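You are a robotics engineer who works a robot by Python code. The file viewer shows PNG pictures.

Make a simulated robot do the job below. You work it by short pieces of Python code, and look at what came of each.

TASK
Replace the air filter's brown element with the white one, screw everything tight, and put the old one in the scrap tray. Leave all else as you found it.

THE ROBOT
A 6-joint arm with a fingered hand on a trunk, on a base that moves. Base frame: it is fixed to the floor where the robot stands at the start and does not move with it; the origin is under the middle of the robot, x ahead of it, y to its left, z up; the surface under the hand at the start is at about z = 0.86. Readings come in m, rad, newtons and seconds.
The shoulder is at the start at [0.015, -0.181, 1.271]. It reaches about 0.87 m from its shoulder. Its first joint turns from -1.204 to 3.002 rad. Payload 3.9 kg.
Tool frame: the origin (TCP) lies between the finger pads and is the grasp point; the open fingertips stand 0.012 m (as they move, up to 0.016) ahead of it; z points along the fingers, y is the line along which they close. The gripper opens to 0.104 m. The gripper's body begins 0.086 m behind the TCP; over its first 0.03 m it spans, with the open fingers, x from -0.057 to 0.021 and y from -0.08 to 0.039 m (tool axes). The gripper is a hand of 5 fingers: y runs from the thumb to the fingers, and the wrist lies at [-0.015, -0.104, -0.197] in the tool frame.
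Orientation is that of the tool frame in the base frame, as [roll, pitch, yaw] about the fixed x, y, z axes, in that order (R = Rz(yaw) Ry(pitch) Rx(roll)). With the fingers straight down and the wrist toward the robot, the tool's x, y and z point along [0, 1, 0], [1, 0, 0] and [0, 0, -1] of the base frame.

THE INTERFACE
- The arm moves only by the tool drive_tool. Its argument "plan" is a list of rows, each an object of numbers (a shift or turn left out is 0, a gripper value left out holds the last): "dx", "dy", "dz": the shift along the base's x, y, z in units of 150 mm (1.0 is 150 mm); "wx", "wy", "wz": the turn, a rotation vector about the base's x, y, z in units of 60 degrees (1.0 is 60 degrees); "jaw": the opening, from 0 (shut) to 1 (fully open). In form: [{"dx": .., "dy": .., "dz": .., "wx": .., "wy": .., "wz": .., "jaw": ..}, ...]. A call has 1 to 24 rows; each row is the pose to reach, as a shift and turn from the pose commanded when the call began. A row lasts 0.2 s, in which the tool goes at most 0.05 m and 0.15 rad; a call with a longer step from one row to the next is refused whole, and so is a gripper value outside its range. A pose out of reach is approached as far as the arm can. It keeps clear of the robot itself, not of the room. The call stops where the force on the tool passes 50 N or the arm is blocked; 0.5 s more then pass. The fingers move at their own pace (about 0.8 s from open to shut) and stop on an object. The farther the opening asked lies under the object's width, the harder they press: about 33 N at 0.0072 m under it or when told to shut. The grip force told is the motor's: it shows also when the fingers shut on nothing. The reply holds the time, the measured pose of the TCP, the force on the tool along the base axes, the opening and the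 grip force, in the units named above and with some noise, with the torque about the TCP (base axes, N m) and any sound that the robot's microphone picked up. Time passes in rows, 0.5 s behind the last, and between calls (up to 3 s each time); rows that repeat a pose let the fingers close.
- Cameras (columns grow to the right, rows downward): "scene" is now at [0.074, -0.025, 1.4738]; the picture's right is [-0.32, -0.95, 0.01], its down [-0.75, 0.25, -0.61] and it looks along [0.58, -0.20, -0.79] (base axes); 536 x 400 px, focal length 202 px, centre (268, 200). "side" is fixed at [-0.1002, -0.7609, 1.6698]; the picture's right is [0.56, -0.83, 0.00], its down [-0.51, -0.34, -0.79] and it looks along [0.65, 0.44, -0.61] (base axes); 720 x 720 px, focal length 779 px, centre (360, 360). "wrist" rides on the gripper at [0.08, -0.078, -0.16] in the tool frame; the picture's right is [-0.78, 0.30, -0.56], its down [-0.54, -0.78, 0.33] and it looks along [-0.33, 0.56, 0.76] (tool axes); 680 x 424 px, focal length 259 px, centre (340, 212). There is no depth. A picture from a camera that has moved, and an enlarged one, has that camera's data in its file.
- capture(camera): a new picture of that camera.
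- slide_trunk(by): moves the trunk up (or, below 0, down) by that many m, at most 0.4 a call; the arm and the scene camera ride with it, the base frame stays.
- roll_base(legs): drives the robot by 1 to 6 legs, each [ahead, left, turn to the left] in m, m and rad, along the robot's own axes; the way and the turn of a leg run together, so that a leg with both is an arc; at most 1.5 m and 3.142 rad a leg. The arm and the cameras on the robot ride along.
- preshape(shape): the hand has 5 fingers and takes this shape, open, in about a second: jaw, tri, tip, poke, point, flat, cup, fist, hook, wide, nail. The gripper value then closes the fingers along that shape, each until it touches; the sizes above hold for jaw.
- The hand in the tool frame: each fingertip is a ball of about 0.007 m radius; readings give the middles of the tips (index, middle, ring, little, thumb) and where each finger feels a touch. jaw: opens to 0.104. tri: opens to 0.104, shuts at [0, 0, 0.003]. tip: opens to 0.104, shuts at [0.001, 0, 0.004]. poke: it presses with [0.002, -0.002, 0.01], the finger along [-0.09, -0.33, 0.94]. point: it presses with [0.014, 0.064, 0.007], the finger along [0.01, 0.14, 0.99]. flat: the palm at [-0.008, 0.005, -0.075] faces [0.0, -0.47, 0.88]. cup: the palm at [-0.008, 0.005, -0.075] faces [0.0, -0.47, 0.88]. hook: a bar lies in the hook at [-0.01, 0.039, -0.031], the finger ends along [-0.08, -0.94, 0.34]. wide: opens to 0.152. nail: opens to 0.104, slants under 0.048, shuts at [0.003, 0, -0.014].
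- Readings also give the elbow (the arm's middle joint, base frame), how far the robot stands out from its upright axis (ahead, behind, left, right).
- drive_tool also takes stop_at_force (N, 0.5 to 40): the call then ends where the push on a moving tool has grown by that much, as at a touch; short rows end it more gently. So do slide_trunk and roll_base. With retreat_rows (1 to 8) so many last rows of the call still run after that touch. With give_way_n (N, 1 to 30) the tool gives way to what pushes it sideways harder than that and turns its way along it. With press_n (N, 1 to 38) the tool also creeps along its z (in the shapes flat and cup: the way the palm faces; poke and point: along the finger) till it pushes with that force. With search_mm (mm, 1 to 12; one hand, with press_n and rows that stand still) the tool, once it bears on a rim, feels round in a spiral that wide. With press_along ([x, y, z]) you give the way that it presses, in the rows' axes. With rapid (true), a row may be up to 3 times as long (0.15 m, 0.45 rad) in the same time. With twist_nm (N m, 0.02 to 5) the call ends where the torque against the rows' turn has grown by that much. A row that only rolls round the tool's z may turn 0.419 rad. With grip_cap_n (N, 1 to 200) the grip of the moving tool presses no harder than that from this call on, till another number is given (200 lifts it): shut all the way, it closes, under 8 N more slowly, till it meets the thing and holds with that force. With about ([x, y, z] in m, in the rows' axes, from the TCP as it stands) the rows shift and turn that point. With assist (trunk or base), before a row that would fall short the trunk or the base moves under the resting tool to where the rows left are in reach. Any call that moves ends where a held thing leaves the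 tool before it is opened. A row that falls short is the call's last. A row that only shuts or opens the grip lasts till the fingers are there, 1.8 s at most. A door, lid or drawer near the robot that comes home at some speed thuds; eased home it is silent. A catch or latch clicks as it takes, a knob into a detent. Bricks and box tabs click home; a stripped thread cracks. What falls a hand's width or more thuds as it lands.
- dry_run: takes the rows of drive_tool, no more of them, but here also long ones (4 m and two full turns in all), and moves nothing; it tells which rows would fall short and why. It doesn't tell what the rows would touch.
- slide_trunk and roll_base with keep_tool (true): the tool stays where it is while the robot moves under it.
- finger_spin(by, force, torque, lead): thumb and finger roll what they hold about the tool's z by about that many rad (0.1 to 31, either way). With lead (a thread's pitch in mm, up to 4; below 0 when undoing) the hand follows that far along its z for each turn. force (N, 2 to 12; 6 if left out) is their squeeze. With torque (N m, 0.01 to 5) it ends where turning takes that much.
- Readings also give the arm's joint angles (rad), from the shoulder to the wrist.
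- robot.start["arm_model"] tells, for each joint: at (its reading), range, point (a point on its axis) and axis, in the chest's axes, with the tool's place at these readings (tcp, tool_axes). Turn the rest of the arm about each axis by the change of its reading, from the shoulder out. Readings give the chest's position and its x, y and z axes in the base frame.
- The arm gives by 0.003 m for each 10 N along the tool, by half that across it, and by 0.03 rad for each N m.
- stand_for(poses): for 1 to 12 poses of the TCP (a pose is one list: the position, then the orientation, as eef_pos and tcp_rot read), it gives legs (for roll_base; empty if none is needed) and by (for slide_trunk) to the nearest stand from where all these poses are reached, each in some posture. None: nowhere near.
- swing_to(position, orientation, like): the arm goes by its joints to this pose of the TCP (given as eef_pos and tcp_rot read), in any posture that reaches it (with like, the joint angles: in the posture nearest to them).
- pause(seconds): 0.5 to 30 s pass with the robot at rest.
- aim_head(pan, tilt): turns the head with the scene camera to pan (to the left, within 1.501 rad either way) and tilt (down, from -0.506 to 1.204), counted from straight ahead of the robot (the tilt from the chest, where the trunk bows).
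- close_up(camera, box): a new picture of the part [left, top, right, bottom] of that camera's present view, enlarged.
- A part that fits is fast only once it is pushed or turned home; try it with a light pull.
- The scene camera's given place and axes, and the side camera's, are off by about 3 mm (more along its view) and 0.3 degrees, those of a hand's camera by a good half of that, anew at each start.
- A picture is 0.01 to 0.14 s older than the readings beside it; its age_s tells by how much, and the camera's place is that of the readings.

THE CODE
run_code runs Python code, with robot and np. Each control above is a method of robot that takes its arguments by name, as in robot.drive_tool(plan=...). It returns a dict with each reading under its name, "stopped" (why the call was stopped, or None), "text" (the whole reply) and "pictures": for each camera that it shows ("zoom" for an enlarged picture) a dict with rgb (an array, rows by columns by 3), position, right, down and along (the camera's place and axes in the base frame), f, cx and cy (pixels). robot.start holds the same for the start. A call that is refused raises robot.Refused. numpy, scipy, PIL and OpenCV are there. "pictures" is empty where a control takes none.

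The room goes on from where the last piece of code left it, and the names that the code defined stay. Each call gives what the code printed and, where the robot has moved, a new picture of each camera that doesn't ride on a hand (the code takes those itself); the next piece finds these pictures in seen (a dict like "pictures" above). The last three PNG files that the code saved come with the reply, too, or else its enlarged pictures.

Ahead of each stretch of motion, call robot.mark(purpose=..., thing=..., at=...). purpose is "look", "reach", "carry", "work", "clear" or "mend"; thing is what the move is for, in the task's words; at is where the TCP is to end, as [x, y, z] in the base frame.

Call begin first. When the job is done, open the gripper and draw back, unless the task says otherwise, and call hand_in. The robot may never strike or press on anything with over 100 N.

Request:
begin()

```text
The code runs in /workdir/runs/start0.
clock: 0.0
eef_pos: [0.6079, 0.0706, 1.2332]
tcp_rot: [-3.14, -0.003, 1.568]
ft_force: [-0.2, 0.0, 0.9]
torque: [-0.01, 0.0, -0.01]
opening: 0.1033
grasp_force: 0.1
shape: jaw
fingertips: [[0.0058, 0.0579, 0.003], [-0.0112, 0.0584, 0.0043], [-0.0281, 0.0592, -0.0001], [-0.0429, 0.0562, -0.0192], [0.0001, -0.0594, 0.0023]]
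joint angles: [1.276, -0.401, 0.0, 1.26, 2.8, 1.894, -3.012]
elbow: [0.3133, -0.0522, 1.204]
trunk travel left (down, up): [-0.374, 0.083]
robot x, y, heading: [0.0005, 0.0, 0.003]
stands out: [0.683, 0.312, 0.284, 0.293]
chest position: [-0.0228, -0.0012, 1.2711]
chest axes: [[0.9998, 0.0, -0.0214], [0.0, 1.0, 0.0007], [0.0214, -0.0007, 0.9998]]
head pan, tilt: [-0.323, 0.894]
at 0 s; pictures: scene, side
```

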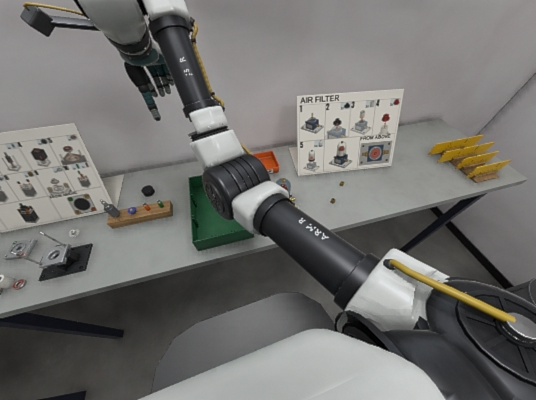

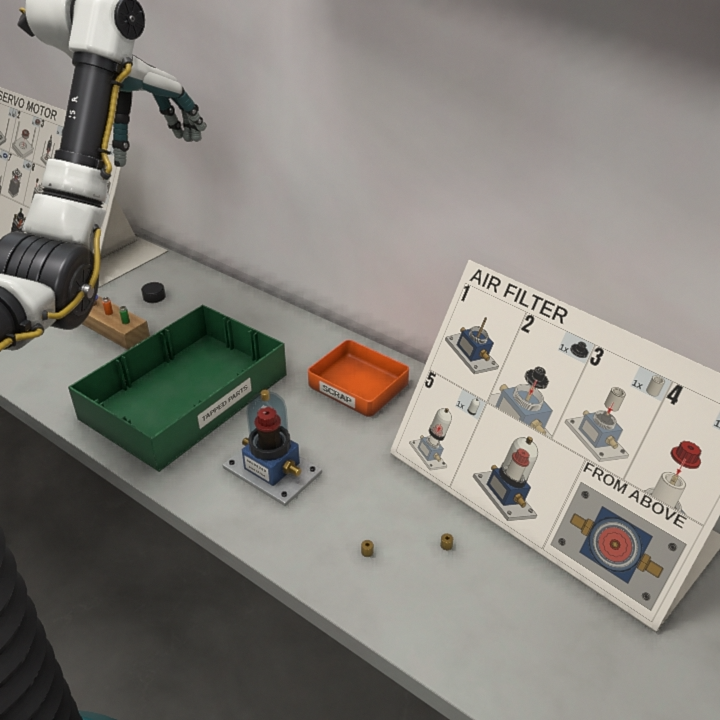

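```python
from PIL import Image
def save(p,name):
    Image.fromarray(p['rgb']).save(name)
r=robot.close_up(camera='side',box=[390,250,720,640]); save(r['pictures']['zoom'],'a.png')
r=robot.close_up(camera='side',box=[210,380,340,510]); save(r['pictures']['zoom'],'b.png')
r=robot.close_up(camera='scene',box=[290,85,410,185]); save(r['pictures']['zoom'],'c.png')
print(r['text'])
print(robot.start.keys()); print(robot.start['arm_model'])
```

```text
4.00 times; it has an f, cx and cy of its own
dict_keys(['stopped', 'text', 'clock', 'eef_pos', 'tcp_rot', 'ft_force', 'torque', 'opening', 'grasp_force', 'shape', 'fingertips', 'joint angles', 'elbow', 'trunk travel left (down, up)', 'robot x, y, heading', 'stands out', 'chest position', 'chest axes', 'head pan, tilt', 'pictures', 'arm_model'])
{'at': [1.27671, -0.40073, 0.0, 1.25995, 2.79864, 1.89316, -3.01157], 'range': [[-1.15192, 2.96706], [-0.40143, 2.56563], [0.0, 0.0], [0.03491, 2.51327], [-2.86234, 2.86234], [-2.00713, 2.00713], [-3.00197, 3.00197]], 'point': [[0.0376, -0.1107, 0.0011], [0.0376, -0.1804, 0.0012], [0.1251, -0.1417, -0.0252], [0.338, -0.0513, -0.0581], [0.4131, -0.0286, 0.0061], [0.5191, 0.0573, 0.1725], [0.5531, 0.0573, 0.1292]], 'axis': [[0.0, -1.0, 0.0007], [-0.2881, -0.0007, -0.9576], [0.0, 0.0, 0.0], [0.3736, -0.9208, -0.1118], [0.5439, 0.1199, 0.8305], [-0.0992, 0.992, -0.0782], [0.618, -0.0002, -0.7862]], 'slides': [False, False, False, False, False, False, False], 'tcp': [0.6276, 0.0724, -0.0226], 'tool_axes': [[0.0027, 1.0, 0.0019], [0.9998, -0.0028, 0.0204], [0.0204, 0.0018, -0.9998]]}
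at 0 s; pictures: a.png, b.png, c.png
```

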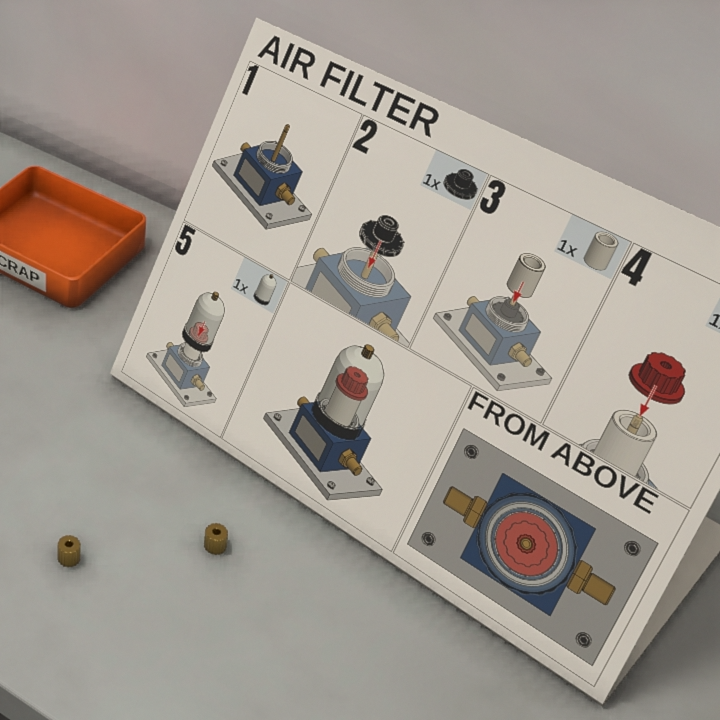

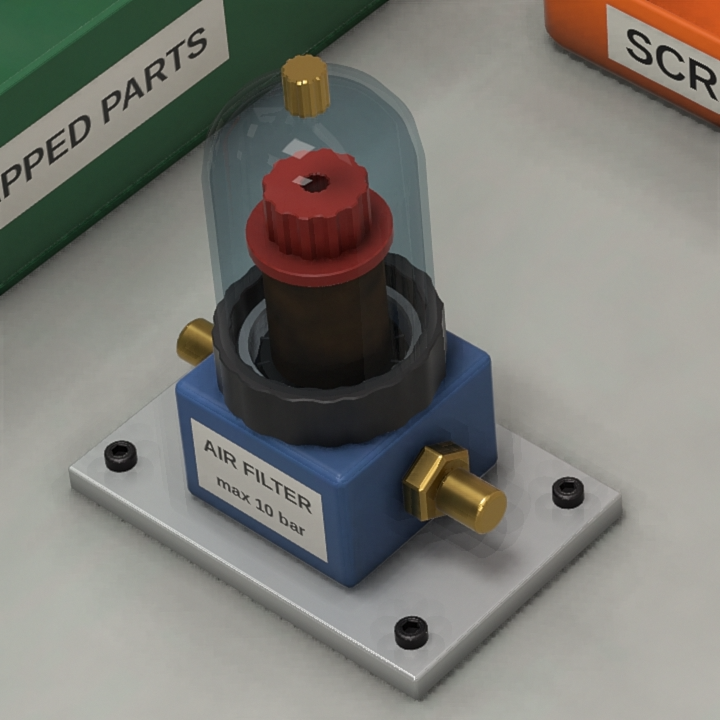

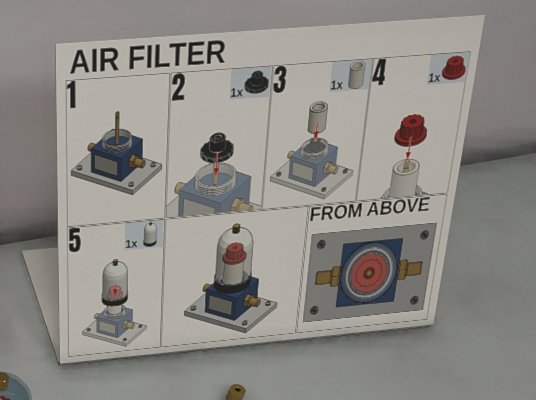

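```python
r=robot.close_up(camera='scene',box=[0,190,134,310]); save(r['pictures']['zoom'],'a.png')
r=robot.close_up(camera='scene',box=[100,150,260,270]); save(r['pictures']['zoom'],'b.png')
r=robot.capture(camera='wrist'); save(r['pictures']['wrist'],'c.png')
print(r['text'])
print({k:v for k,v in r['pictures']['wrist'].items() if k!='rgb'})
```

```text
taken
{'position': array([0.5299, 0.1509, 1.3938]), 'right': array([ 0.2947, -0.779 ,  0.5534]), 'down': array([-0.7791, -0.5312, -0.3329]), 'along': array([ 0.5533, -0.3331, -0.7634]), 'f': 259.4, 'cx': 340.0, 'cy': 212.0, 'age_s': 0.104}
at 0 s; pictures: a.png, b.png, c.png
```

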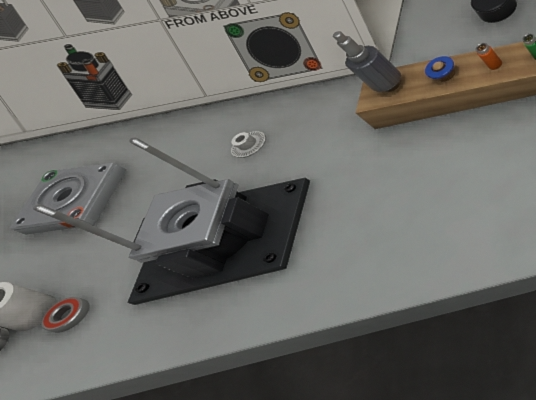

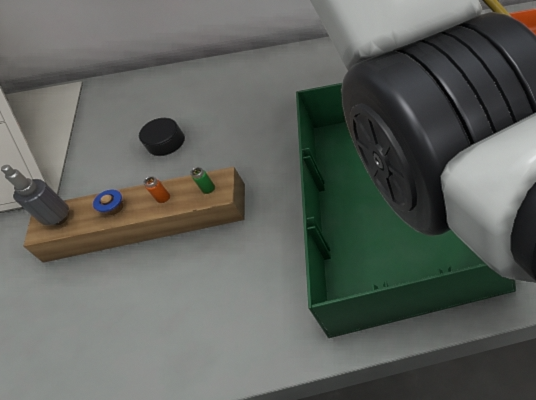

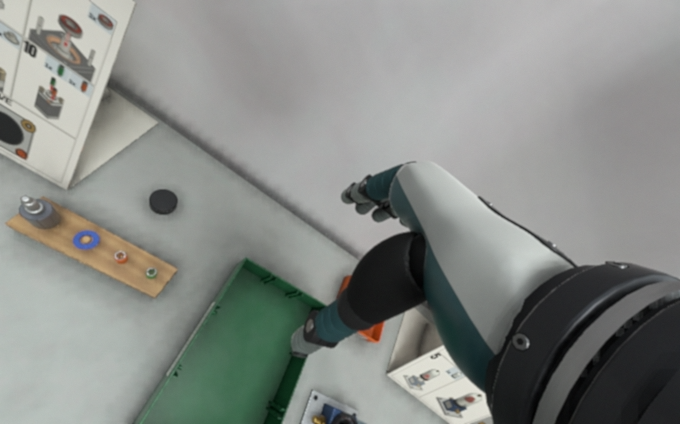

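```python
robot.mark(purpose='look',thing='white element',at=[0.608,0.071,1.233])
r=robot.aim_head(pan=0.55,tilt=0.85)
print(r['text'])
r=robot.capture(camera='scene'); s1=r['pictures']['scene']
print({k:v for k,v in s1.items() if k!='rgb'})
```

```text
clock: 1.6
eef_pos: [0.608, 0.0706, 1.2333]
tcp_rot: [-3.14, -0.003, 1.569]
ft_force: [-0.1, 0.1, -0.3]
torque: [0.0, 0.01, -0.01]
opening: 0.1033
grasp_force: 0.0
shape: jaw
fingertips: [[0.0058, 0.0579, 0.003], [-0.0112, 0.0584, 0.0043], [-0.0281, 0.0592, -0.0001], [-0.0429, 0.0562, -0.0192], [0.0001, -0.0594, 0.0023]]
joint angles: [1.278, -0.4, 0.0, 1.257, 2.801, 1.894, -3.011]
elbow: [0.3156, -0.0529, 1.2047]
trunk travel left (down, up): [-0.374, 0.083]
robot x, y, heading: [0.0005, 0.0, 0.003]
stands out: [0.683, 0.312, 0.284, 0.293]
chest position: [-0.0228, -0.0012, 1.2711]
chest axes: [[0.9998, 0.0, -0.0214], [0.0, 1.0, 0.0007], [0.0214, -0.0007, 0.9998]]
head pan, tilt: [0.552, 0.848]
{'position': array([0.0688, 0.04  , 1.4775]), 'right': array([ 0.5232, -0.8521, -0.0118]), 'down': array([-0.6533, -0.3921, -0.6477]), 'along': array([ 0.5473,  0.3465, -0.7618]), 'f': 202.0, 'cx': 268.0, 'cy': 200.0, 'age_s': 0.092}
at 2 s; pictures: scene, side
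```

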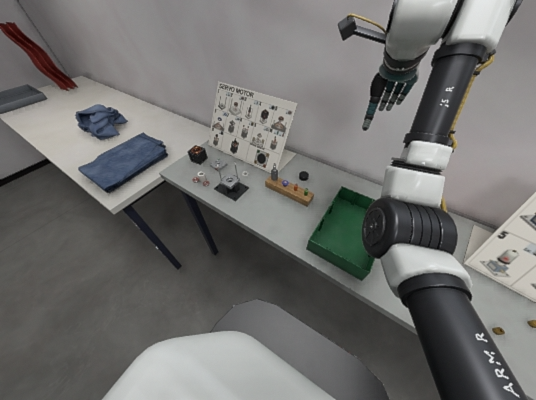

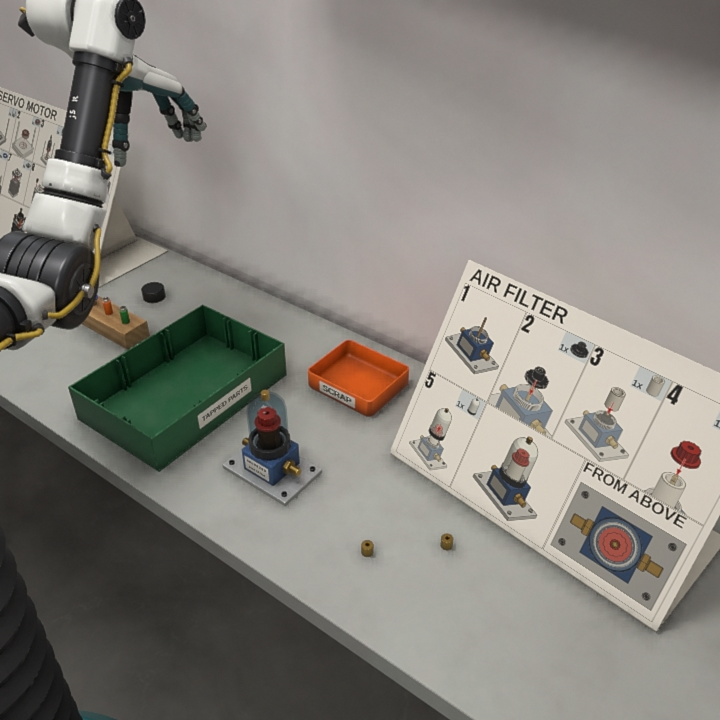

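```python
r=robot.close_up(camera='scene',box=[170,138,260,206]); zA=r['pictures']['zoom']; save(zA,'a.png')
print({k:v for k,v in zA.items() if k!='rgb'})
r=robot.close_up(camera='scene',box=[200,78,330,176]); save(r['pictures']['zoom'],'b.png')
r=robot.close_up(camera='side',box=[330,490,490,600]); save(r['pictures']['zoom'],'c.png')
```

```text
{'position': array([0.0688, 0.04  , 1.4775]), 'right': array([ 0.5232, -0.8521, -0.0118]), 'down': array([-0.6533, -0.3921, -0.6477]), 'along': array([ 0.5473,  0.3465, -0.7618]), 'f': 1188.3, 'cx': 579.8, 'cy': 364.7, 'age_s': 0.092}
at 2 s; pictures: a.png, b.png, c.png
```

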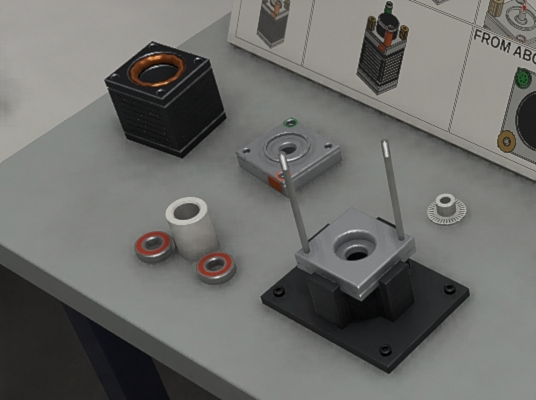

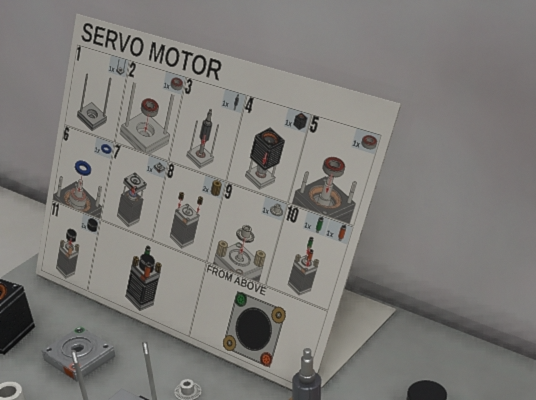

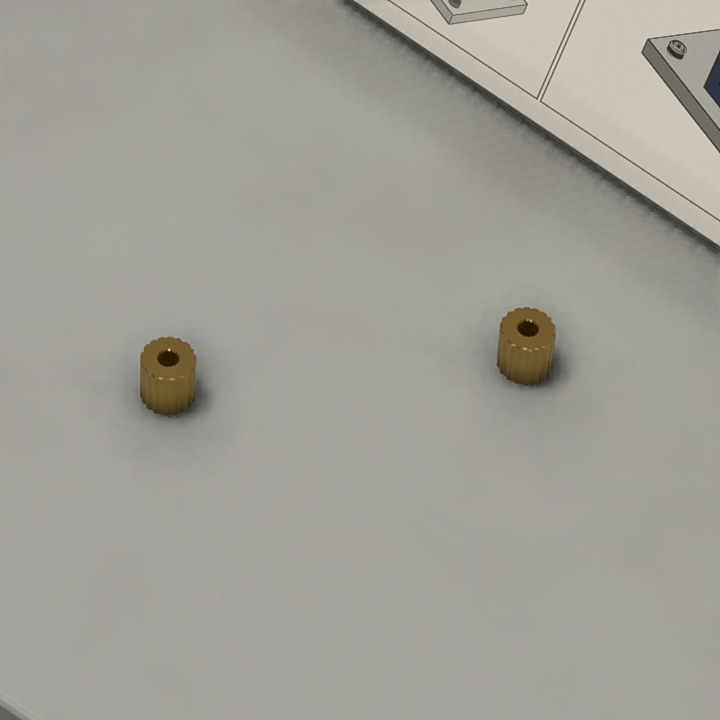

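```python
def ray(p,u,v):
    d=np.array(p['along'])+(u-p['cx'])/p['f']*np.array(p['right'])+(v-p['cy'])/p['f']*np.array(p['down'])
    return np.array(p['position']),d/np.linalg.norm(d)
def onz(p,u,v,z):
    o,d=ray(p,u,v); return o+d*(z-o[2])/d[2]
def proj(p,X):
    q=np.array(X)-np.array(p['position']); z=q@np.array(p['along'])
    return np.array([p['cx']+p['f']*(q@np.array(p['right']))/z,p['cy']+p['f']*(q@np.array(p['down']))/z])
def tri(*rs):
    A=np.zeros((3,3));b=np.zeros(3)
    for o,d in rs:
        M=np.eye(3)-np.outer(d,d);A+=M;b+=M@o
    X=np.linalg.solve(A,b)
    return X,[float(np.linalg.norm(np.cross(X-o,d))) for o,d in rs]
def zoom(cam,box,name=None):
    p=robot.close_up(camera=cam,box=[float(b) for b in box])['pictures']['zoom']
    if name: save(p,name)
    return p
np.set_printoptions(precision=4,suppress=True)
s0=robot.start['pictures']['scene']; sd=robot.start['pictures']['side']
print(tri(ray(s0,333,200.5),ray(sd,367,548)))
print(tri(ray(s0,341.5,183),ray(sd,447,541.5)))
print(tri(ray(s1,303,175),ray(sd,153,291)))
zB=zoom('side',[210,380,340,510],'a.png')
print({k:v for k,v in zB.items() if k!='rgb'})
for uv in [(70,480),(418,700),(622,510)]:
    print(onz(zB,*uv,0.86))
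print('white',onz(zA,199,245,0.86))
zC=zoom('scene',[446,240,536,360],'b.png')
zD=zoom('scene',[255,160,345,228],'c.png')
```

```text
(array([ 0.4353, -0.4085,  0.869 ]), [6.0748933609759084e-05, 6.0748933609511343e-05])
(array([ 0.5043, -0.4873,  0.8671]), [0.0007481682392483118, 0.0007481682392483814])
(array([0.7072, 0.2595, 0.872 ]), [0.0012359017282823214, 0.0012359017282826525])
{'position': array([-0.1002, -0.7609,  1.6698]), 'right': array([ 0.5614, -0.8275,  0.    ]), 'down': array([-0.5067, -0.3438, -0.7906]), 'along': array([ 0.6543,  0.4439, -0.6123]), 'f': 4313.4, 'cx': 830.8, 'cy': -110.8, 'age_s': 0.1}
[ 0.4458 -0.1509  0.86  ]
[ 0.4376 -0.273   0.86  ]
[ 0.5179 -0.2763  0.86  ]
white [0.4658 0.6274 0.86  ]
at 2 s; pictures: a.png, b.png, c.png
```

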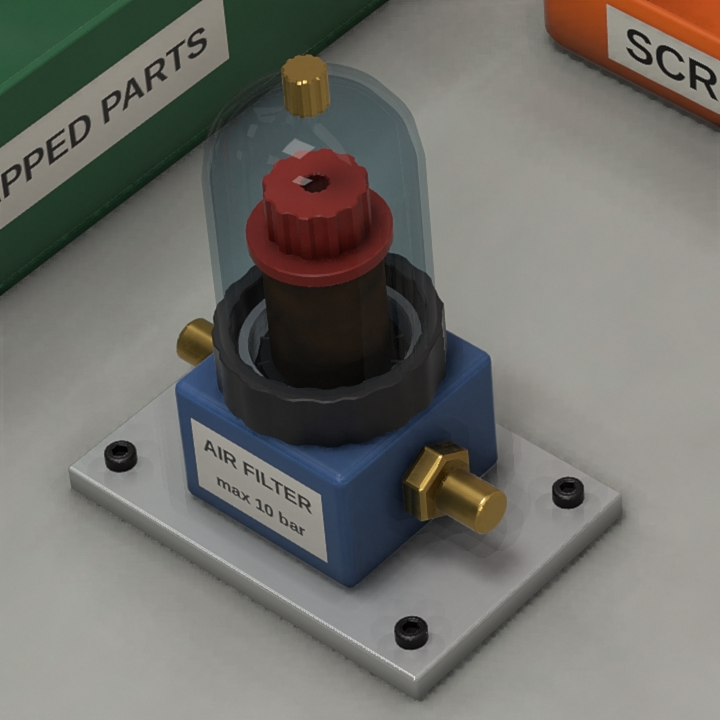

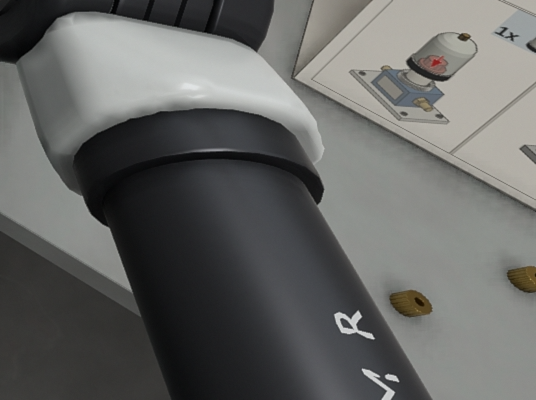

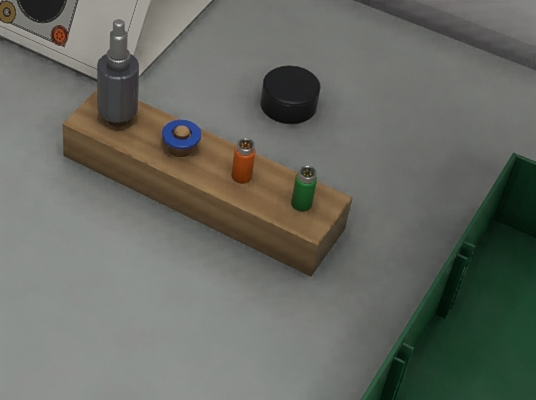

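```python
from PIL import ImageDraw
def axis_z(p,u,v,xy):
    o,d=ray(p,u,v)
    t=((xy[0]-o[0])*d[0]+(xy[1]-o[1])*d[1])/(d[0]**2+d[1]**2)
    X=o+t*d
    return X, t
for z in (0.866,0.868,0.87): print(z,(onz(zB,120,449,z)+onz(zB,568,486,z))/2)
C=(onz(zB,120,449,0.87)+onz(zB,568,486,0.87))/2
for n,uv,w in [('knobtop',(304,68),46),('knobbot',(307,103),46),('nut top',(315,183),106),('flange top',(320,230),146),('collar top',(329,322),232),('collar bot',(331,372),230),('bowl',(318,200),222),('elem',(326,310),124)]:
    X,t=axis_z(zB,*uv,C); print(n,X,'dia',w/zB['f']*((X-zB['position'])@zB['along']))
w=robot.capture(camera='wrist')['pictures']['wrist']
zW=zoom('wrist',[280,350,400,424],'a.png')
print(proj(w,[C[0],C[1],0.86]))
for uv in [(309,369),(350,340),(409,369),(368,402)]: print(onz(sd,*uv,0.882))
for uv in [(68,388),(203,306),(286,344),(155,440)]: print(onz(sd,*uv,0.91))
print(onz(sd,159,470,0.86),onz(sd,370,417,0.86))
zT=zoom('side',[290,320,420,450],'b.png')
```

```text
0.866 [ 0.4849 -0.211   0.866 ]
0.868 [ 0.4835 -0.2124  0.868 ]
0.87 [ 0.482  -0.2137  0.87  ]
knobtop [ 0.482  -0.2137  1.0047] dia 0.010995729754231912
knobbot [ 0.482  -0.2137  0.9937] dia 0.011067359479541425
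nut top [ 0.482  -0.2137  0.968 ] dia 0.025889949540519708
flange top [ 0.4821 -0.2138  0.9526] dia 0.03598095662463394
collar top [ 0.4821 -0.2138  0.9215] dia 0.05819917552334424
collar bot [ 0.4816 -0.2132  0.9042] dia 0.05825610567165733
bowl [ 0.4822 -0.2139  0.9624] dia 0.054401126586539936
elem [ 0.4818 -0.2134  0.9257] dia 0.031031157048654712
[327.0168 422.8398]
[ 0.6752 -0.1345  0.882 ]
[ 0.7782 -0.1443  0.882 ]
[ 0.7666 -0.2692  0.882 ]
[ 0.6609 -0.2595  0.882 ]
[0.4045 0.1188 0.91  ]
[0.6852 0.1039 0.91  ]
[ 0.6791 -0.0858  0.91  ]
[ 0.3977 -0.0746  0.91  ]
[ 0.3896 -0.0798  0.86  ] [ 0.6543 -0.2678  0.86  ]
at 2 s; pictures: a.png, b.png
```

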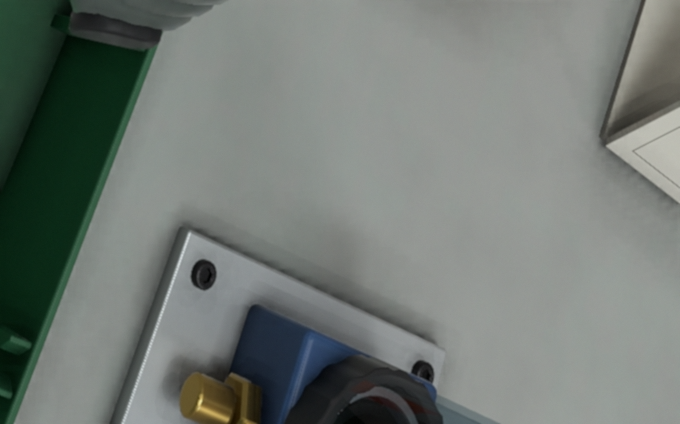

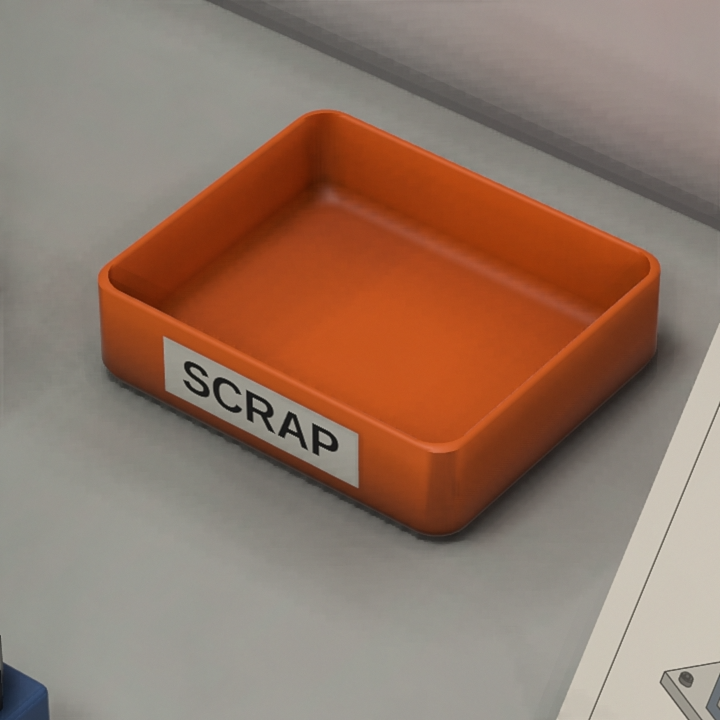

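```python
from scipy.spatial.transform import Rotation as Rot, Slerp
zoom('side',[485,335,605,455],'a.png')
zoom('side',[600,400,720,520],'b.png')
zoom('side',[430,285,550,405],'c.png')
def Rdown(yaw): return Rot.from_euler('xyz',[np.pi,0,yaw])
st=robot.pause.__doc__
cur={'p':np.array([0.608,0.0706,1.2333]),'R':Rot.from_euler('xyz',[-3.14,-0.003,1.569])}
def row(p,R,jaw=None,p0=None,R0=None):
    p0=cur['p'] if p0 is None else p0; R0=cur['R'] if R0 is None else R0
    d=(np.array(p)-p0)/0.15; w=(R*R0.inv()).as_rotvec()/(np.pi/3)
    o=dict(dx=d[0],dy=d[1],dz=d[2],wx=w[0],wy=w[1],wz=w[2])
    if jaw is not None:o['jaw']=jaw
    return {k:float(v) for k,v in o.items()}
F=np.array([0.482,-0.2137])
for sgn in (1,-1):
    plan=[row([*F,1.1],Rdown(np.pi/2)),row([*F,0.955],Rdown(np.pi/2))]+[row([*F,0.955],Rdown(np.pi/2+sgn*a)) for a in np.arange(0.25,3.1,0.25)]
    print(robot.dry_run(plan=plan)['text'])
```

```text
would fall short: row 1, 2, 3, 4, 5, 6, 7, 8, 9, 10, 11, 12, 13, 14 (row 1: joint 2, 6 at its end (1 is at the shoulder); short by 0.335 m and 0.0 rad; no clear posture reaches the last pose from here; it does with the base 0.141 m ahead and 0.141 to the left; with assist the robot looks for a place from which the rows are in reach)
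fingertips at the last pose, as now bent (base frame): [[0.421, -0.21, 0.953], [0.423, -0.194, 0.952], [0.425, -0.177, 0.956], [0.429, -0.162, 0.975], [0.538, -0.221, 0.954]]
would fall short: row 1, 2, 3, 4, 5, 8, 9, 10, 11, 12, 13, 14 (row 1: joint 2, 6 at its end (1 is at the shoulder); short by 0.335 m and 0.0 rad; no clear posture reaches the last pose from here; it does with the base 0.141 m ahead and 0.141 to the left; with assist the robot looks for a place from which the rows are in reach)
fingertips at the last pose, as now bent (base frame): [[0.423, -0.227, 0.953], [0.42, -0.21, 0.952], [0.417, -0.193, 0.956], [0.417, -0.178, 0.975], [0.538, -0.205, 0.954]]
at 2 s; pictures: scene, side, a.png, b.png, c.png
```

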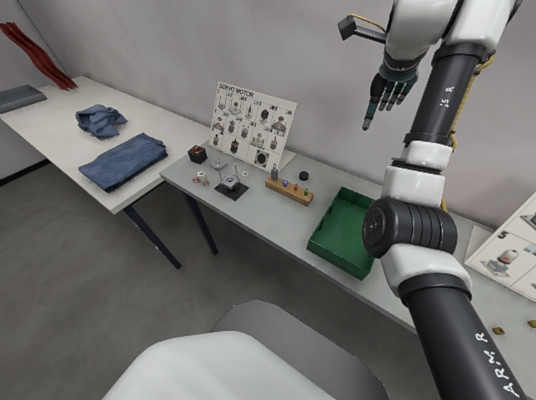

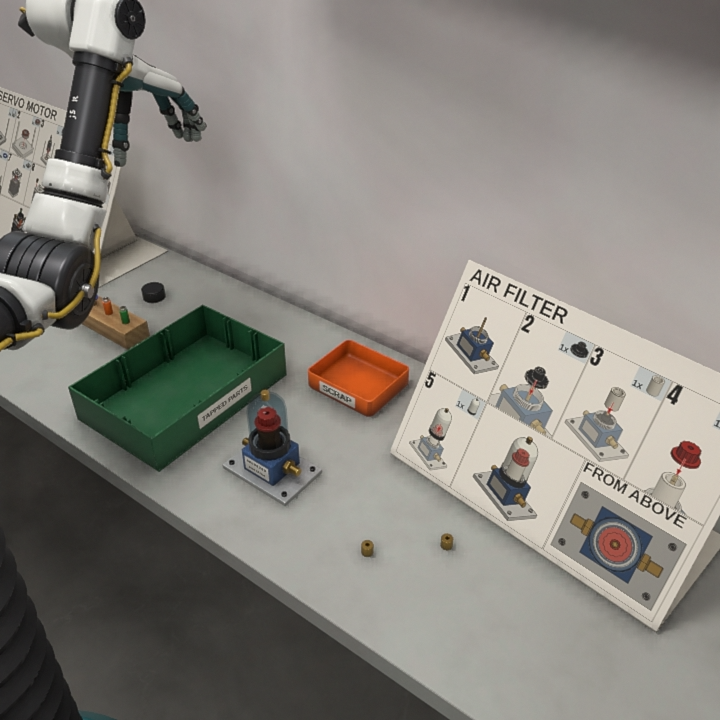

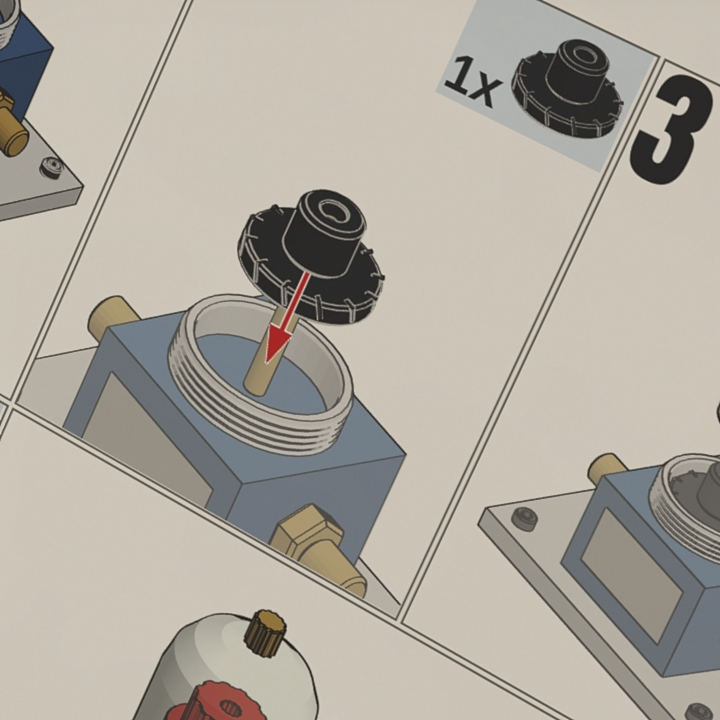

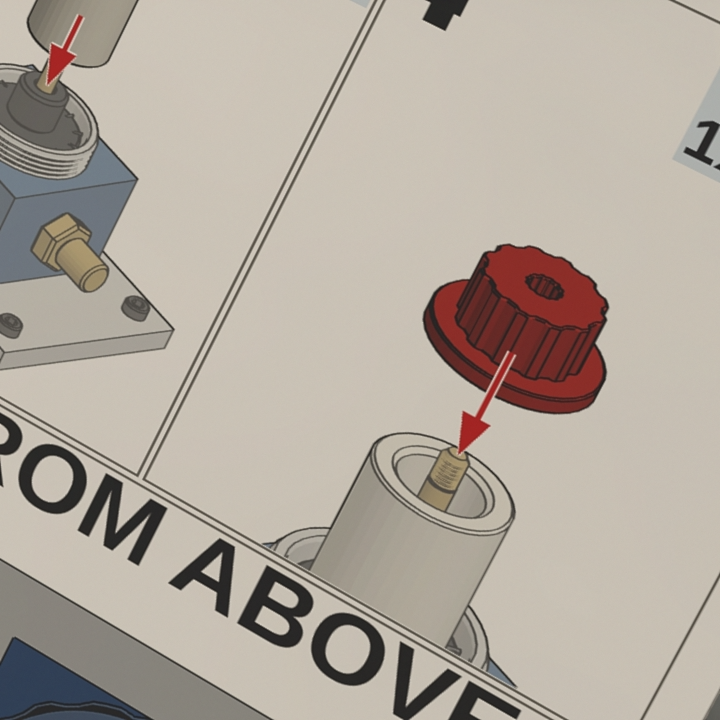

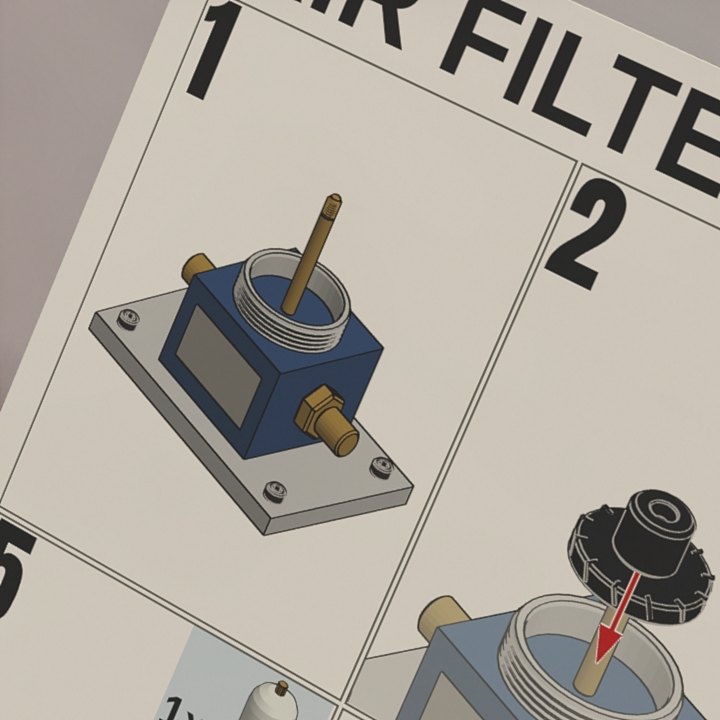

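```python
from scipy.optimize import least_squares
AM=robot.start['arm_model']
q0=np.array(AM['at']);QR=np.array(AM['range']);PT=np.array(AM['point']);AX=np.array(AM['axis'])
TA=np.array(AM['tool_axes']).T; 
CH0=np.array(robot.start['chest position']);CA0=np.array(robot.start['chest axes']).T
act=[0,1,3,4,5,6]
def rotm(a,t):
    K=np.array([[0,-a[2],a[1]],[a[2],0,-a[0]],[-a[1],a[0],0]]);return np.eye(3)+np.sin(t)*K+(1-np.cos(t))*K@K
AXn=[a/np.linalg.norm(a) if np.linalg.norm(a)>0 else a for a in AX]
def fk(q,ch=CH0,ca=CA0,pts=False):
    R=np.eye(3);t=np.zeros(3);P=[]
    for i in act:
        P.append(ch+ca@(R@PT[i]+t))
        Ri=rotm(AXn[i],q[i]-q0[i]); ti=PT[i]-Ri@PT[i]
        t=R@ti+t;R=R@Ri
    p=ch+ca@(R@np.array(AM['tcp'])+t); Rr=ca@R@TA
    return (p,Rr,P) if pts else (p,Rr)
print(fk(q0,pts=True))
def ik(p,R,qi,ch=CH0,ca=CA0):
    Rm=R.as_matrix()
    def f(x):
        q=np.zeros(7);q[act]=x
        pp,RR=fk(q,ch,ca)
        return np.r_[pp-p,0.2*Rot.from_matrix(RR@Rm.T).as_rotvec()]
    x0=np.clip(np.array(qi)[act],QR[act,0]+1e-4,QR[act,1]-1e-4)
    s=least_squares(f,x0,bounds=(QR[act,0],QR[act,1]),max_nfev=60)
    q=np.zeros(7);q[act]=s.x
    return q,np.linalg.norm(s.fun)
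rng=np.random.default_rng(0)
def allik(p,R,ch=CH0,ca=CA0,n=12):
    out=[]
    for k in range(n):
        qi=rng.uniform(QR[:,0],QR[:,1]); qi[0]=rng.uniform(-.5,1.5);qi[1]=rng.uniform(-.3,.8)
        q,e=ik(p,R,qi,ch,ca)
        if e<1e-3 and not any(np.abs(q-o).max()<0.05 for o in out): out.append(q)
    return out
np.set_printoptions(precision=3,suppress=True,linewidth=150)
for yaw in np.arange(0,3.3,0.4):
    print(round(yaw,2),allik(np.array([*F,0.955]),Rdown(yaw)))
print(robot.stand_for(poses=[[*F,0.955,np.pi,0,np.pi/2],[*F,1.06,np.pi,0,np.pi/2]]))
```

```text
(array([0.6042, 0.0712, 1.2351]), array([[ 0.0027,  1.    , -0.001 ],
       [ 1.    , -0.0028,  0.0025],
       [ 0.0025, -0.001 , -1.    ]]), [array([ 0.0148, -0.1119,  1.2713]), array([ 0.0148, -0.1816,  1.2714]), array([ 0.3139, -0.0525,  1.2057]), array([ 0.3903, -0.0298,  1.2683]), array([0.4999, 0.056 , 1.4325]), array([0.533 , 0.056 , 1.3885])])
0.0 [array([ 0.538, -0.317,  0.   ,  1.489, -1.003, -1.935,  1.316])]
0.4 [array([ 0.436, -0.337,  0.   ,  1.675, -0.941, -1.742,  0.926]), array([ 0.415, -0.041,  0.   ,  1.991,  2.441,  1.994, -2.386])]
0.8 [array([ 0.356,  0.121,  0.   ,  2.058,  2.811,  1.889, -2.569]), array([ 0.365, -0.311,  0.   ,  1.84 , -0.742, -1.633,  0.541])]
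1.2 [array([ 0.329, -0.216,  0.   ,  1.969, -0.426, -1.637,  0.201])]
1.6 [array([ 0.317, -0.052,  0.   ,  2.045, -0.032, -1.697, -0.045])]
2.0 [array([ 0.331,  0.137,  0.   ,  2.047,  0.39 , -1.732, -0.242]), array([ 0.343,  0.543,  0.   ,  1.812, -2.367,  1.473,  2.894])]
2.4 [array([ 0.389,  0.274,  0.   ,  1.966,  0.751, -1.772, -0.496]), array([ 0.413,  0.537,  0.   ,  1.634, -2.147,  1.536,  2.444])]
2.8 [array([ 0.523,  0.485,  0.   ,  1.44 , -2.059,  1.721,  2.019]), array([ 0.491,  0.312,  0.   ,  1.818,  0.98 , -1.899, -0.815])]
3.2 [array([ 0.649,  0.416,  0.   ,  1.245, -2.102,  1.947,  1.621])]
{'stopped': None, 'text': 'legs: []\nby: 0.0', 'legs': [], 'by': 0.0, 'pictures': {}}
at 2 s; pictures: scene, side
```

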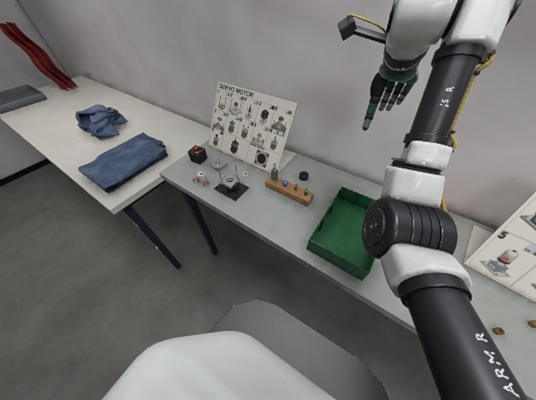

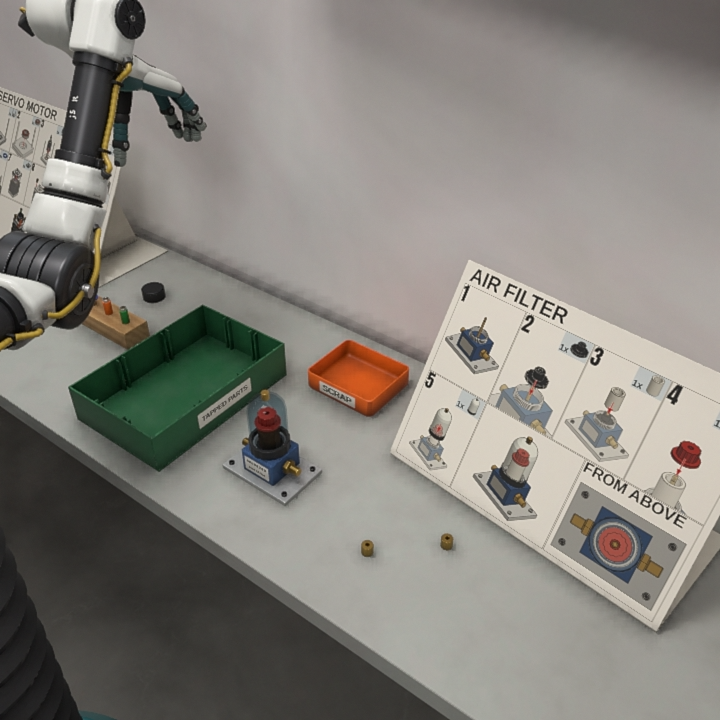

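```python
qc=np.array([0.317,-0.052,0,2.045,-0.032,-1.697,-0.045])
for dz in (0,0.07):
  print('trunk',dz)
  for P in ([*F,0.93],[*F,1.0],[*F,1.05],[*F,1.08],[*F,1.12],[0.71,-0.205,0.885],[0.71,-0.205,1.0],[0.58,-0.33,0.9],[0.58,-0.33,1.05],[0.44,-0.33,0.87]):
    for yaw in (1.0,1.57,2.1):
        q,e=ik(np.array(P),Rdown(yaw),qc,CH0+[0,0,dz]); print(np.array(P),yaw,q,round(e,4))
```

```text
trunk 0
[ 0.482 -0.214  0.93 ] 1.0 [ 0.297 -0.264  0.     1.879 -0.583 -1.555  0.395] 0.0
[ 0.482 -0.214  0.93 ] 1.57 [ 0.271 -0.064  0.     2.008 -0.059 -1.613 -0.026] 0.0
[ 0.482 -0.214  0.93 ] 2.1 [ 0.3    0.171  0.     1.999  0.474 -1.669 -0.331] 0.0
[ 0.482 -0.214  1.   ] 1.0 [ 0.438 -0.285  0.     1.951 -0.623 -1.742  0.302] 0.0
[ 0.482 -0.214  1.   ] 1.57 [ 0.414 -0.07   0.     2.085 -0.071 -1.833 -0.035] 0.0
[ 0.482 -0.214  1.   ] 2.1 [ 0.427  0.195  0.     2.084  0.524 -1.858 -0.237] 0.0
[ 0.482 -0.214  1.05 ] 1.0 [ 0.559 -0.289  0.     1.971 -0.653 -1.87   0.243] 0.0
[ 0.482 -0.214  1.05 ] 1.57 [ 0.539 -0.072  0.     2.109 -0.079 -1.982 -0.04 ] 0.0
[ 0.482 -0.214  1.05 ] 2.1 [ 0.54   0.208  0.     2.116  0.57  -1.987 -0.17 ] 0.0
[ 0.482 -0.214  1.08 ] 1.0 [ 0.638 -0.287  0.     1.97  -0.671 -1.943  0.212] 0.0
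[ 0.482 -0.214  1.08 ] 1.57 [ 0.593 -0.096  0.     2.12  -0.123 -2.007 -0.063] 0.0099
[ 0.482 -0.214  1.08 ] 2.1 [ 0.589  0.259  0.     2.139  0.66  -2.007 -0.101] 0.0068
[ 0.482 -0.214  1.12 ] 1.0 [ 0.739 -0.295  0.     1.959 -0.714 -2.007  0.169] 0.0039
[ 0.482 -0.214  1.12 ] 1.57 [ 0.666 -0.165  0.     2.117 -0.25  -2.007 -0.13 ] 0.0274
[ 0.482 -0.214  1.12 ] 2.1 [ 0.654  0.349  0.     2.161  0.809 -2.007  0.003] 0.0171
[ 0.71  -0.205  0.885] 1.0 [ 1.034 -0.12   0.     0.421 -0.543 -0.967  0.862] 0.0
[ 0.71  -0.205  0.885] 1.57 [ 0.962 -0.039  0.     0.659 -0.047 -0.957  0.039] 0.0
[ 0.71  -0.205  0.885] 2.1 [ 1.202  0.051  0.     0.266  0.441 -0.92  -0.743] 0.0032
[ 0.71  -0.205  1.   ] 1.0 [ 1.066 -0.136  0.     0.753 -0.47  -1.293  0.682] 0.0
[ 0.71  -0.205  1.   ] 1.57 [ 1.023 -0.043  0.     0.922 -0.043 -1.28   0.028] 0.0
[ 0.71  -0.205  1.   ] 2.1 [ 1.143  0.054  0.     0.749  0.366 -1.322 -0.561] 0.0
[ 0.58 -0.33  0.9 ] 1.0 [ 0.52   0.116  0.     1.438 -0.22  -1.38   0.524] 0.0
[ 0.58 -0.33  0.9 ] 1.57 [ 0.496  0.271  0.     1.508  0.274 -1.341 -0.016] 0.0
[ 0.58 -0.33  0.9 ] 2.1 [ 0.584  0.383  0.     1.384  0.702 -1.415 -0.561] 0.0
[ 0.58 -0.33  1.05] 1.0 [ 0.75   0.131  0.     1.592 -0.205 -1.748  0.415] 0.0
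[ 0.58 -0.33  1.05] 1.57 [ 0.721  0.312  0.     1.666  0.314 -1.718  0.03 ] 0.0
[ 0.58 -0.33  1.05] 2.1 [ 0.785  0.437  0.     1.549  0.748 -1.735 -0.394] 0.0
[ 0.44 -0.33  0.87] 1.0 [ 0.07   0.191  0.     1.953 -0.165 -1.463  0.587] 0.0
[ 0.44 -0.33  0.87] 1.57 [-0.008  0.469  0.     2.015  0.375 -1.305  0.204] 0.0
[ 0.44 -0.33  0.87] 2.1 [ 0.028  0.672  0.     1.936  0.893 -1.243 -0.298] 0.0
trunk 0.07
[ 0.482 -0.214  0.93 ] 1.0 [ 0.198 -0.232  0.     1.758 -0.558 -1.364  0.5  ] 0.0
[ 0.482 -0.214  0.93 ] 1.57 [ 0.17  -0.055  0.     1.884 -0.05  -1.388 -0.016] 0.0
[ 0.482 -0.214  0.93 ] 2.1 [ 0.213  0.145  0.     1.871  0.445 -1.476 -0.422] 0.0
[ 0.482 -0.214  1.   ] 1.0 [ 0.297 -0.264  0.     1.879 -0.583 -1.555  0.395] 0.0
[ 0.482 -0.214  1.   ] 1.57 [ 0.271 -0.064  0.     2.008 -0.059 -1.613 -0.026] 0.0
[ 0.482 -0.214  1.   ] 2.1 [ 0.3    0.171  0.     1.999  0.474 -1.669 -0.331] 0.0
[ 0.482 -0.214  1.05 ] 1.0 [ 0.394 -0.28   0.     1.935 -0.611 -1.689  0.327] 0.0
[ 0.482 -0.214  1.05 ] 1.57 [ 0.369 -0.069  0.     2.068 -0.068 -1.771 -0.033] 0.0
[ 0.482 -0.214  1.05 ] 2.1 [ 0.387  0.188  0.     2.064  0.507 -1.805 -0.264] 0.0
[ 0.482 -0.214  1.08 ] 1.0 [ 0.461 -0.286  0.     1.957 -0.629 -1.768  0.29 ] 0.0
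[ 0.482 -0.214  1.08 ] 1.57 [ 0.438 -0.071  0.     2.092 -0.073 -1.863 -0.036] 0.0
[ 0.482 -0.214  1.08 ] 2.1 [ 0.448  0.198  0.     2.092  0.532 -1.885 -0.224] 0.0
[ 0.482 -0.214  1.12 ] 1.0 [ 0.559 -0.289  0.     1.971 -0.653 -1.87   0.243] 0.0
[ 0.482 -0.214  1.12 ] 1.57 [ 0.539 -0.072  0.     2.109 -0.079 -1.982 -0.04 ] 0.0
[ 0.482 -0.214  1.12 ] 2.1 [ 0.54   0.208  0.     2.116  0.57  -1.987 -0.17 ] 0.0
[ 0.71  -0.205  0.885] 1.0 [ 1.082 -0.102  0.     0.06  -0.704 -0.665  1.107] 0.0127
[ 0.71  -0.205  0.885] 1.57 [ 1.082 -0.037  0.     0.176 -0.066 -0.579  0.071] 0.0055
[ 0.71  -0.205  0.885] 2.1 [ 1.091  0.042  0.     0.268  0.473 -0.763 -0.797] 0.0214
[ 0.71  -0.205  1.   ] 1.0 [ 1.018 -0.128  0.     0.609 -0.501 -1.119  0.768] 0.0
[ 0.71  -0.205  1.   ] 1.57 [ 0.965 -0.041  0.     0.801 -0.045 -1.102  0.033] 0.0
[ 0.71  -0.205  1.   ] 2.1 [ 1.125  0.052  0.     0.562  0.393 -1.131 -0.64 ] 0.0
[ 0.58 -0.33  0.9 ] 1.0 [ 0.471  0.105  0.     1.277 -0.247 -1.178  0.582] 0.0
[ 0.58 -0.33  0.9 ] 1.57 [ 0.453  0.241  0.     1.349  0.259 -1.144 -0.057] 0.0
[ 0.58 -0.33  0.9 ] 2.1 [ 0.558  0.344  0.     1.212  0.694 -1.252 -0.675] 0.0
[ 0.58 -0.33  1.05] 1.0 [ 0.624  0.127  0.     1.55  -0.205 -1.588  0.465] 0.0
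[ 0.58 -0.33  1.05] 1.57 [ 0.596  0.299  0.     1.622  0.298 -1.55   0.016] 0.0
[ 0.58 -0.33  1.05] 2.1 [ 0.669  0.42   0.     1.503  0.727 -1.59  -0.46 ] 0.0
[ 0.44 -0.33  0.87] 1.0 [ 0.016  0.158  0.     1.776 -0.209 -1.237  0.63 ] 0.0
[ 0.44 -0.33  0.87] 1.57 [-0.035  0.373  0.     1.838  0.314 -1.122  0.108] 0.0
[ 0.44 -0.33  0.87] 2.1 [ 0.022  0.542  0.     1.766  0.827 -1.154 -0.463] 0.0
at 2 s; pictures: none, as the robot has not moved
```

```python
qs=np.array([1.278,-0.4,0.0,1.257,2.801,1.894,-3.011])
for tgt,yaw in (([*F,1.05],1.57),([0.47,-0.214,1.07],1.0),([0.5,-0.2,1.06],1.3)):
    qe,e=ik(np.array(tgt),Rdown(yaw),qc);print('->',qe,e)
    for s in np.linspace(0,1,11):
        p,R,P=fk(qs+(qe-qs)*s,pts=True)
        a=np.array([0.608,0.07,1.233]);b=np.array(tgt);t=np.clip((p-a)@(b-a)/((b-a)@(b-a)),0,1)
        print(round(s,1),p,R[:,2],'off',round(np.linalg.norm(p-a-t*(b-a)),3))
print('wall',onz(sd,330,322,0.86),onz(sd,200,262,0.86), onz(sd,0,408,0.86),onz(sd,470,718,0.86))
print('sheet',onz(sd,391,454,0.86),onz(sd,657,630,0.86), tri(ray(sd,469,260),ray(s0,297,95)))
w=robot.capture(camera='wrist')['pictures']['wrist']
```

```text
-> [ 0.539 -0.072  0.     2.109 -0.079 -1.982 -0.04 ] 5.2666808608598824e-11
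0.0 [0.604 0.071 1.235] [-0.004  0.003 -1.   ] off 0.005
0.1 [ 0.694 -0.001  1.27 ] [ 0.437 -0.022 -0.899] off 0.117
0.2 [ 0.733 -0.078  1.336] [ 0.787 -0.175 -0.592] off 0.219
0.3 [ 0.727 -0.124  1.411] [ 0.946 -0.278 -0.164] off 0.287
0.4 [ 0.697 -0.12   1.462] [ 0.959 -0.193  0.207] off 0.31
0.5 [ 0.672 -0.082  1.464] [0.936 0.056 0.346] off 0.284
0.6 [ 0.662 -0.044  1.411] [0.935 0.302 0.183] off 0.218
0.7 [ 0.657 -0.039  1.315] [ 0.904  0.378 -0.201] off 0.142
0.8 [ 0.634 -0.078  1.205] [ 0.739  0.257 -0.623] off 0.093
0.9 [ 0.576 -0.147  1.111] [ 0.406  0.072 -0.911] off 0.059
1.0 [ 0.482 -0.214  1.05 ] [-0. -0. -1.] off 0.0
-> [ 0.592 -0.301  0.     2.015 -0.684 -1.932  0.197] 2.3649143629949947e-13
0.0 [0.604 0.071 1.235] [-0.004  0.003 -1.   ] off 0.005
0.1 [0.692 0.    1.271] [ 0.439 -0.046 -0.897] off 0.116
0.2 [ 0.728 -0.074  1.342] [ 0.783 -0.228 -0.578] off 0.216
0.3 [ 0.719 -0.113  1.42 ] [ 0.93  -0.34  -0.139] off 0.284
0.4 [ 0.692 -0.101  1.471] [ 0.943 -0.246  0.222] off 0.305
0.5 [ 0.676 -0.06   1.47 ] [ 0.947 -0.002  0.322] off 0.278
0.6 [ 0.677 -0.029  1.411] [0.974 0.198 0.112] off 0.215
0.7 [ 0.678 -0.039  1.314] [ 0.933  0.21  -0.291] off 0.151
0.8 [ 0.65  -0.092  1.209] [ 0.721  0.07  -0.69 ] off 0.115
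0.9 [ 0.578 -0.162  1.123] [ 0.355 -0.046 -0.934] off 0.075
1.0 [ 0.47  -0.214  1.07 ] [-0. -0. -1.] off 0.0
-> [ 0.604 -0.235  0.     1.981 -0.421 -1.905  0.062] 5.6252462697746854e-09
0.0 [0.604 0.071 1.235] [-0.004  0.003 -1.   ] off 0.005
0.1 [0.692 0.002 1.269] [ 0.43  -0.036 -0.902] off 0.114
0.2 [ 0.731 -0.071  1.336] [ 0.775 -0.203 -0.598] off 0.213
0.3 [ 0.726 -0.111  1.412] [ 0.934 -0.312 -0.174] off 0.28
0.4 [ 0.701 -0.103  1.463] [ 0.955 -0.229  0.19 ] off 0.303
0.5 [ 0.683 -0.063  1.465] [0.949 0.012 0.316] off 0.278
0.6 [ 0.681 -0.027  1.412] [0.961 0.236 0.141] off 0.216
0.7 [ 0.681 -0.027  1.317] [ 0.926  0.288 -0.244] off 0.147
0.8 [ 0.659 -0.071  1.209] [ 0.74   0.165 -0.653] off 0.106
0.9 [ 0.598 -0.139  1.118] [ 0.39   0.014 -0.921] off 0.069
1.0 [ 0.5  -0.2   1.06] [-0. -0. -1.] off 0.0
wall [ 0.828 -0.066  0.86 ] [0.852 0.277 0.86 ] [0.345 0.226 0.86 ] [ 0.315 -0.621  0.86 ]
sheet [ 0.604 -0.338  0.86 ] [ 0.533 -0.753  0.86 ] (array([ 0.751, -0.364,  1.126]), [0.0003028488002686988, 0.0003028488002685575])
at 2 s; pictures: none, as the robot has not moved
```

```python
robot.mark(purpose='look',thing='air filter',at=[0.608,0.071,1.233])
r=robot.aim_head(pan=-0.45,tilt=0.5)
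print(r['head pan, tilt'])
```

```text
[-0.45, 0.499]
at 3 s; pictures: scene, side
```

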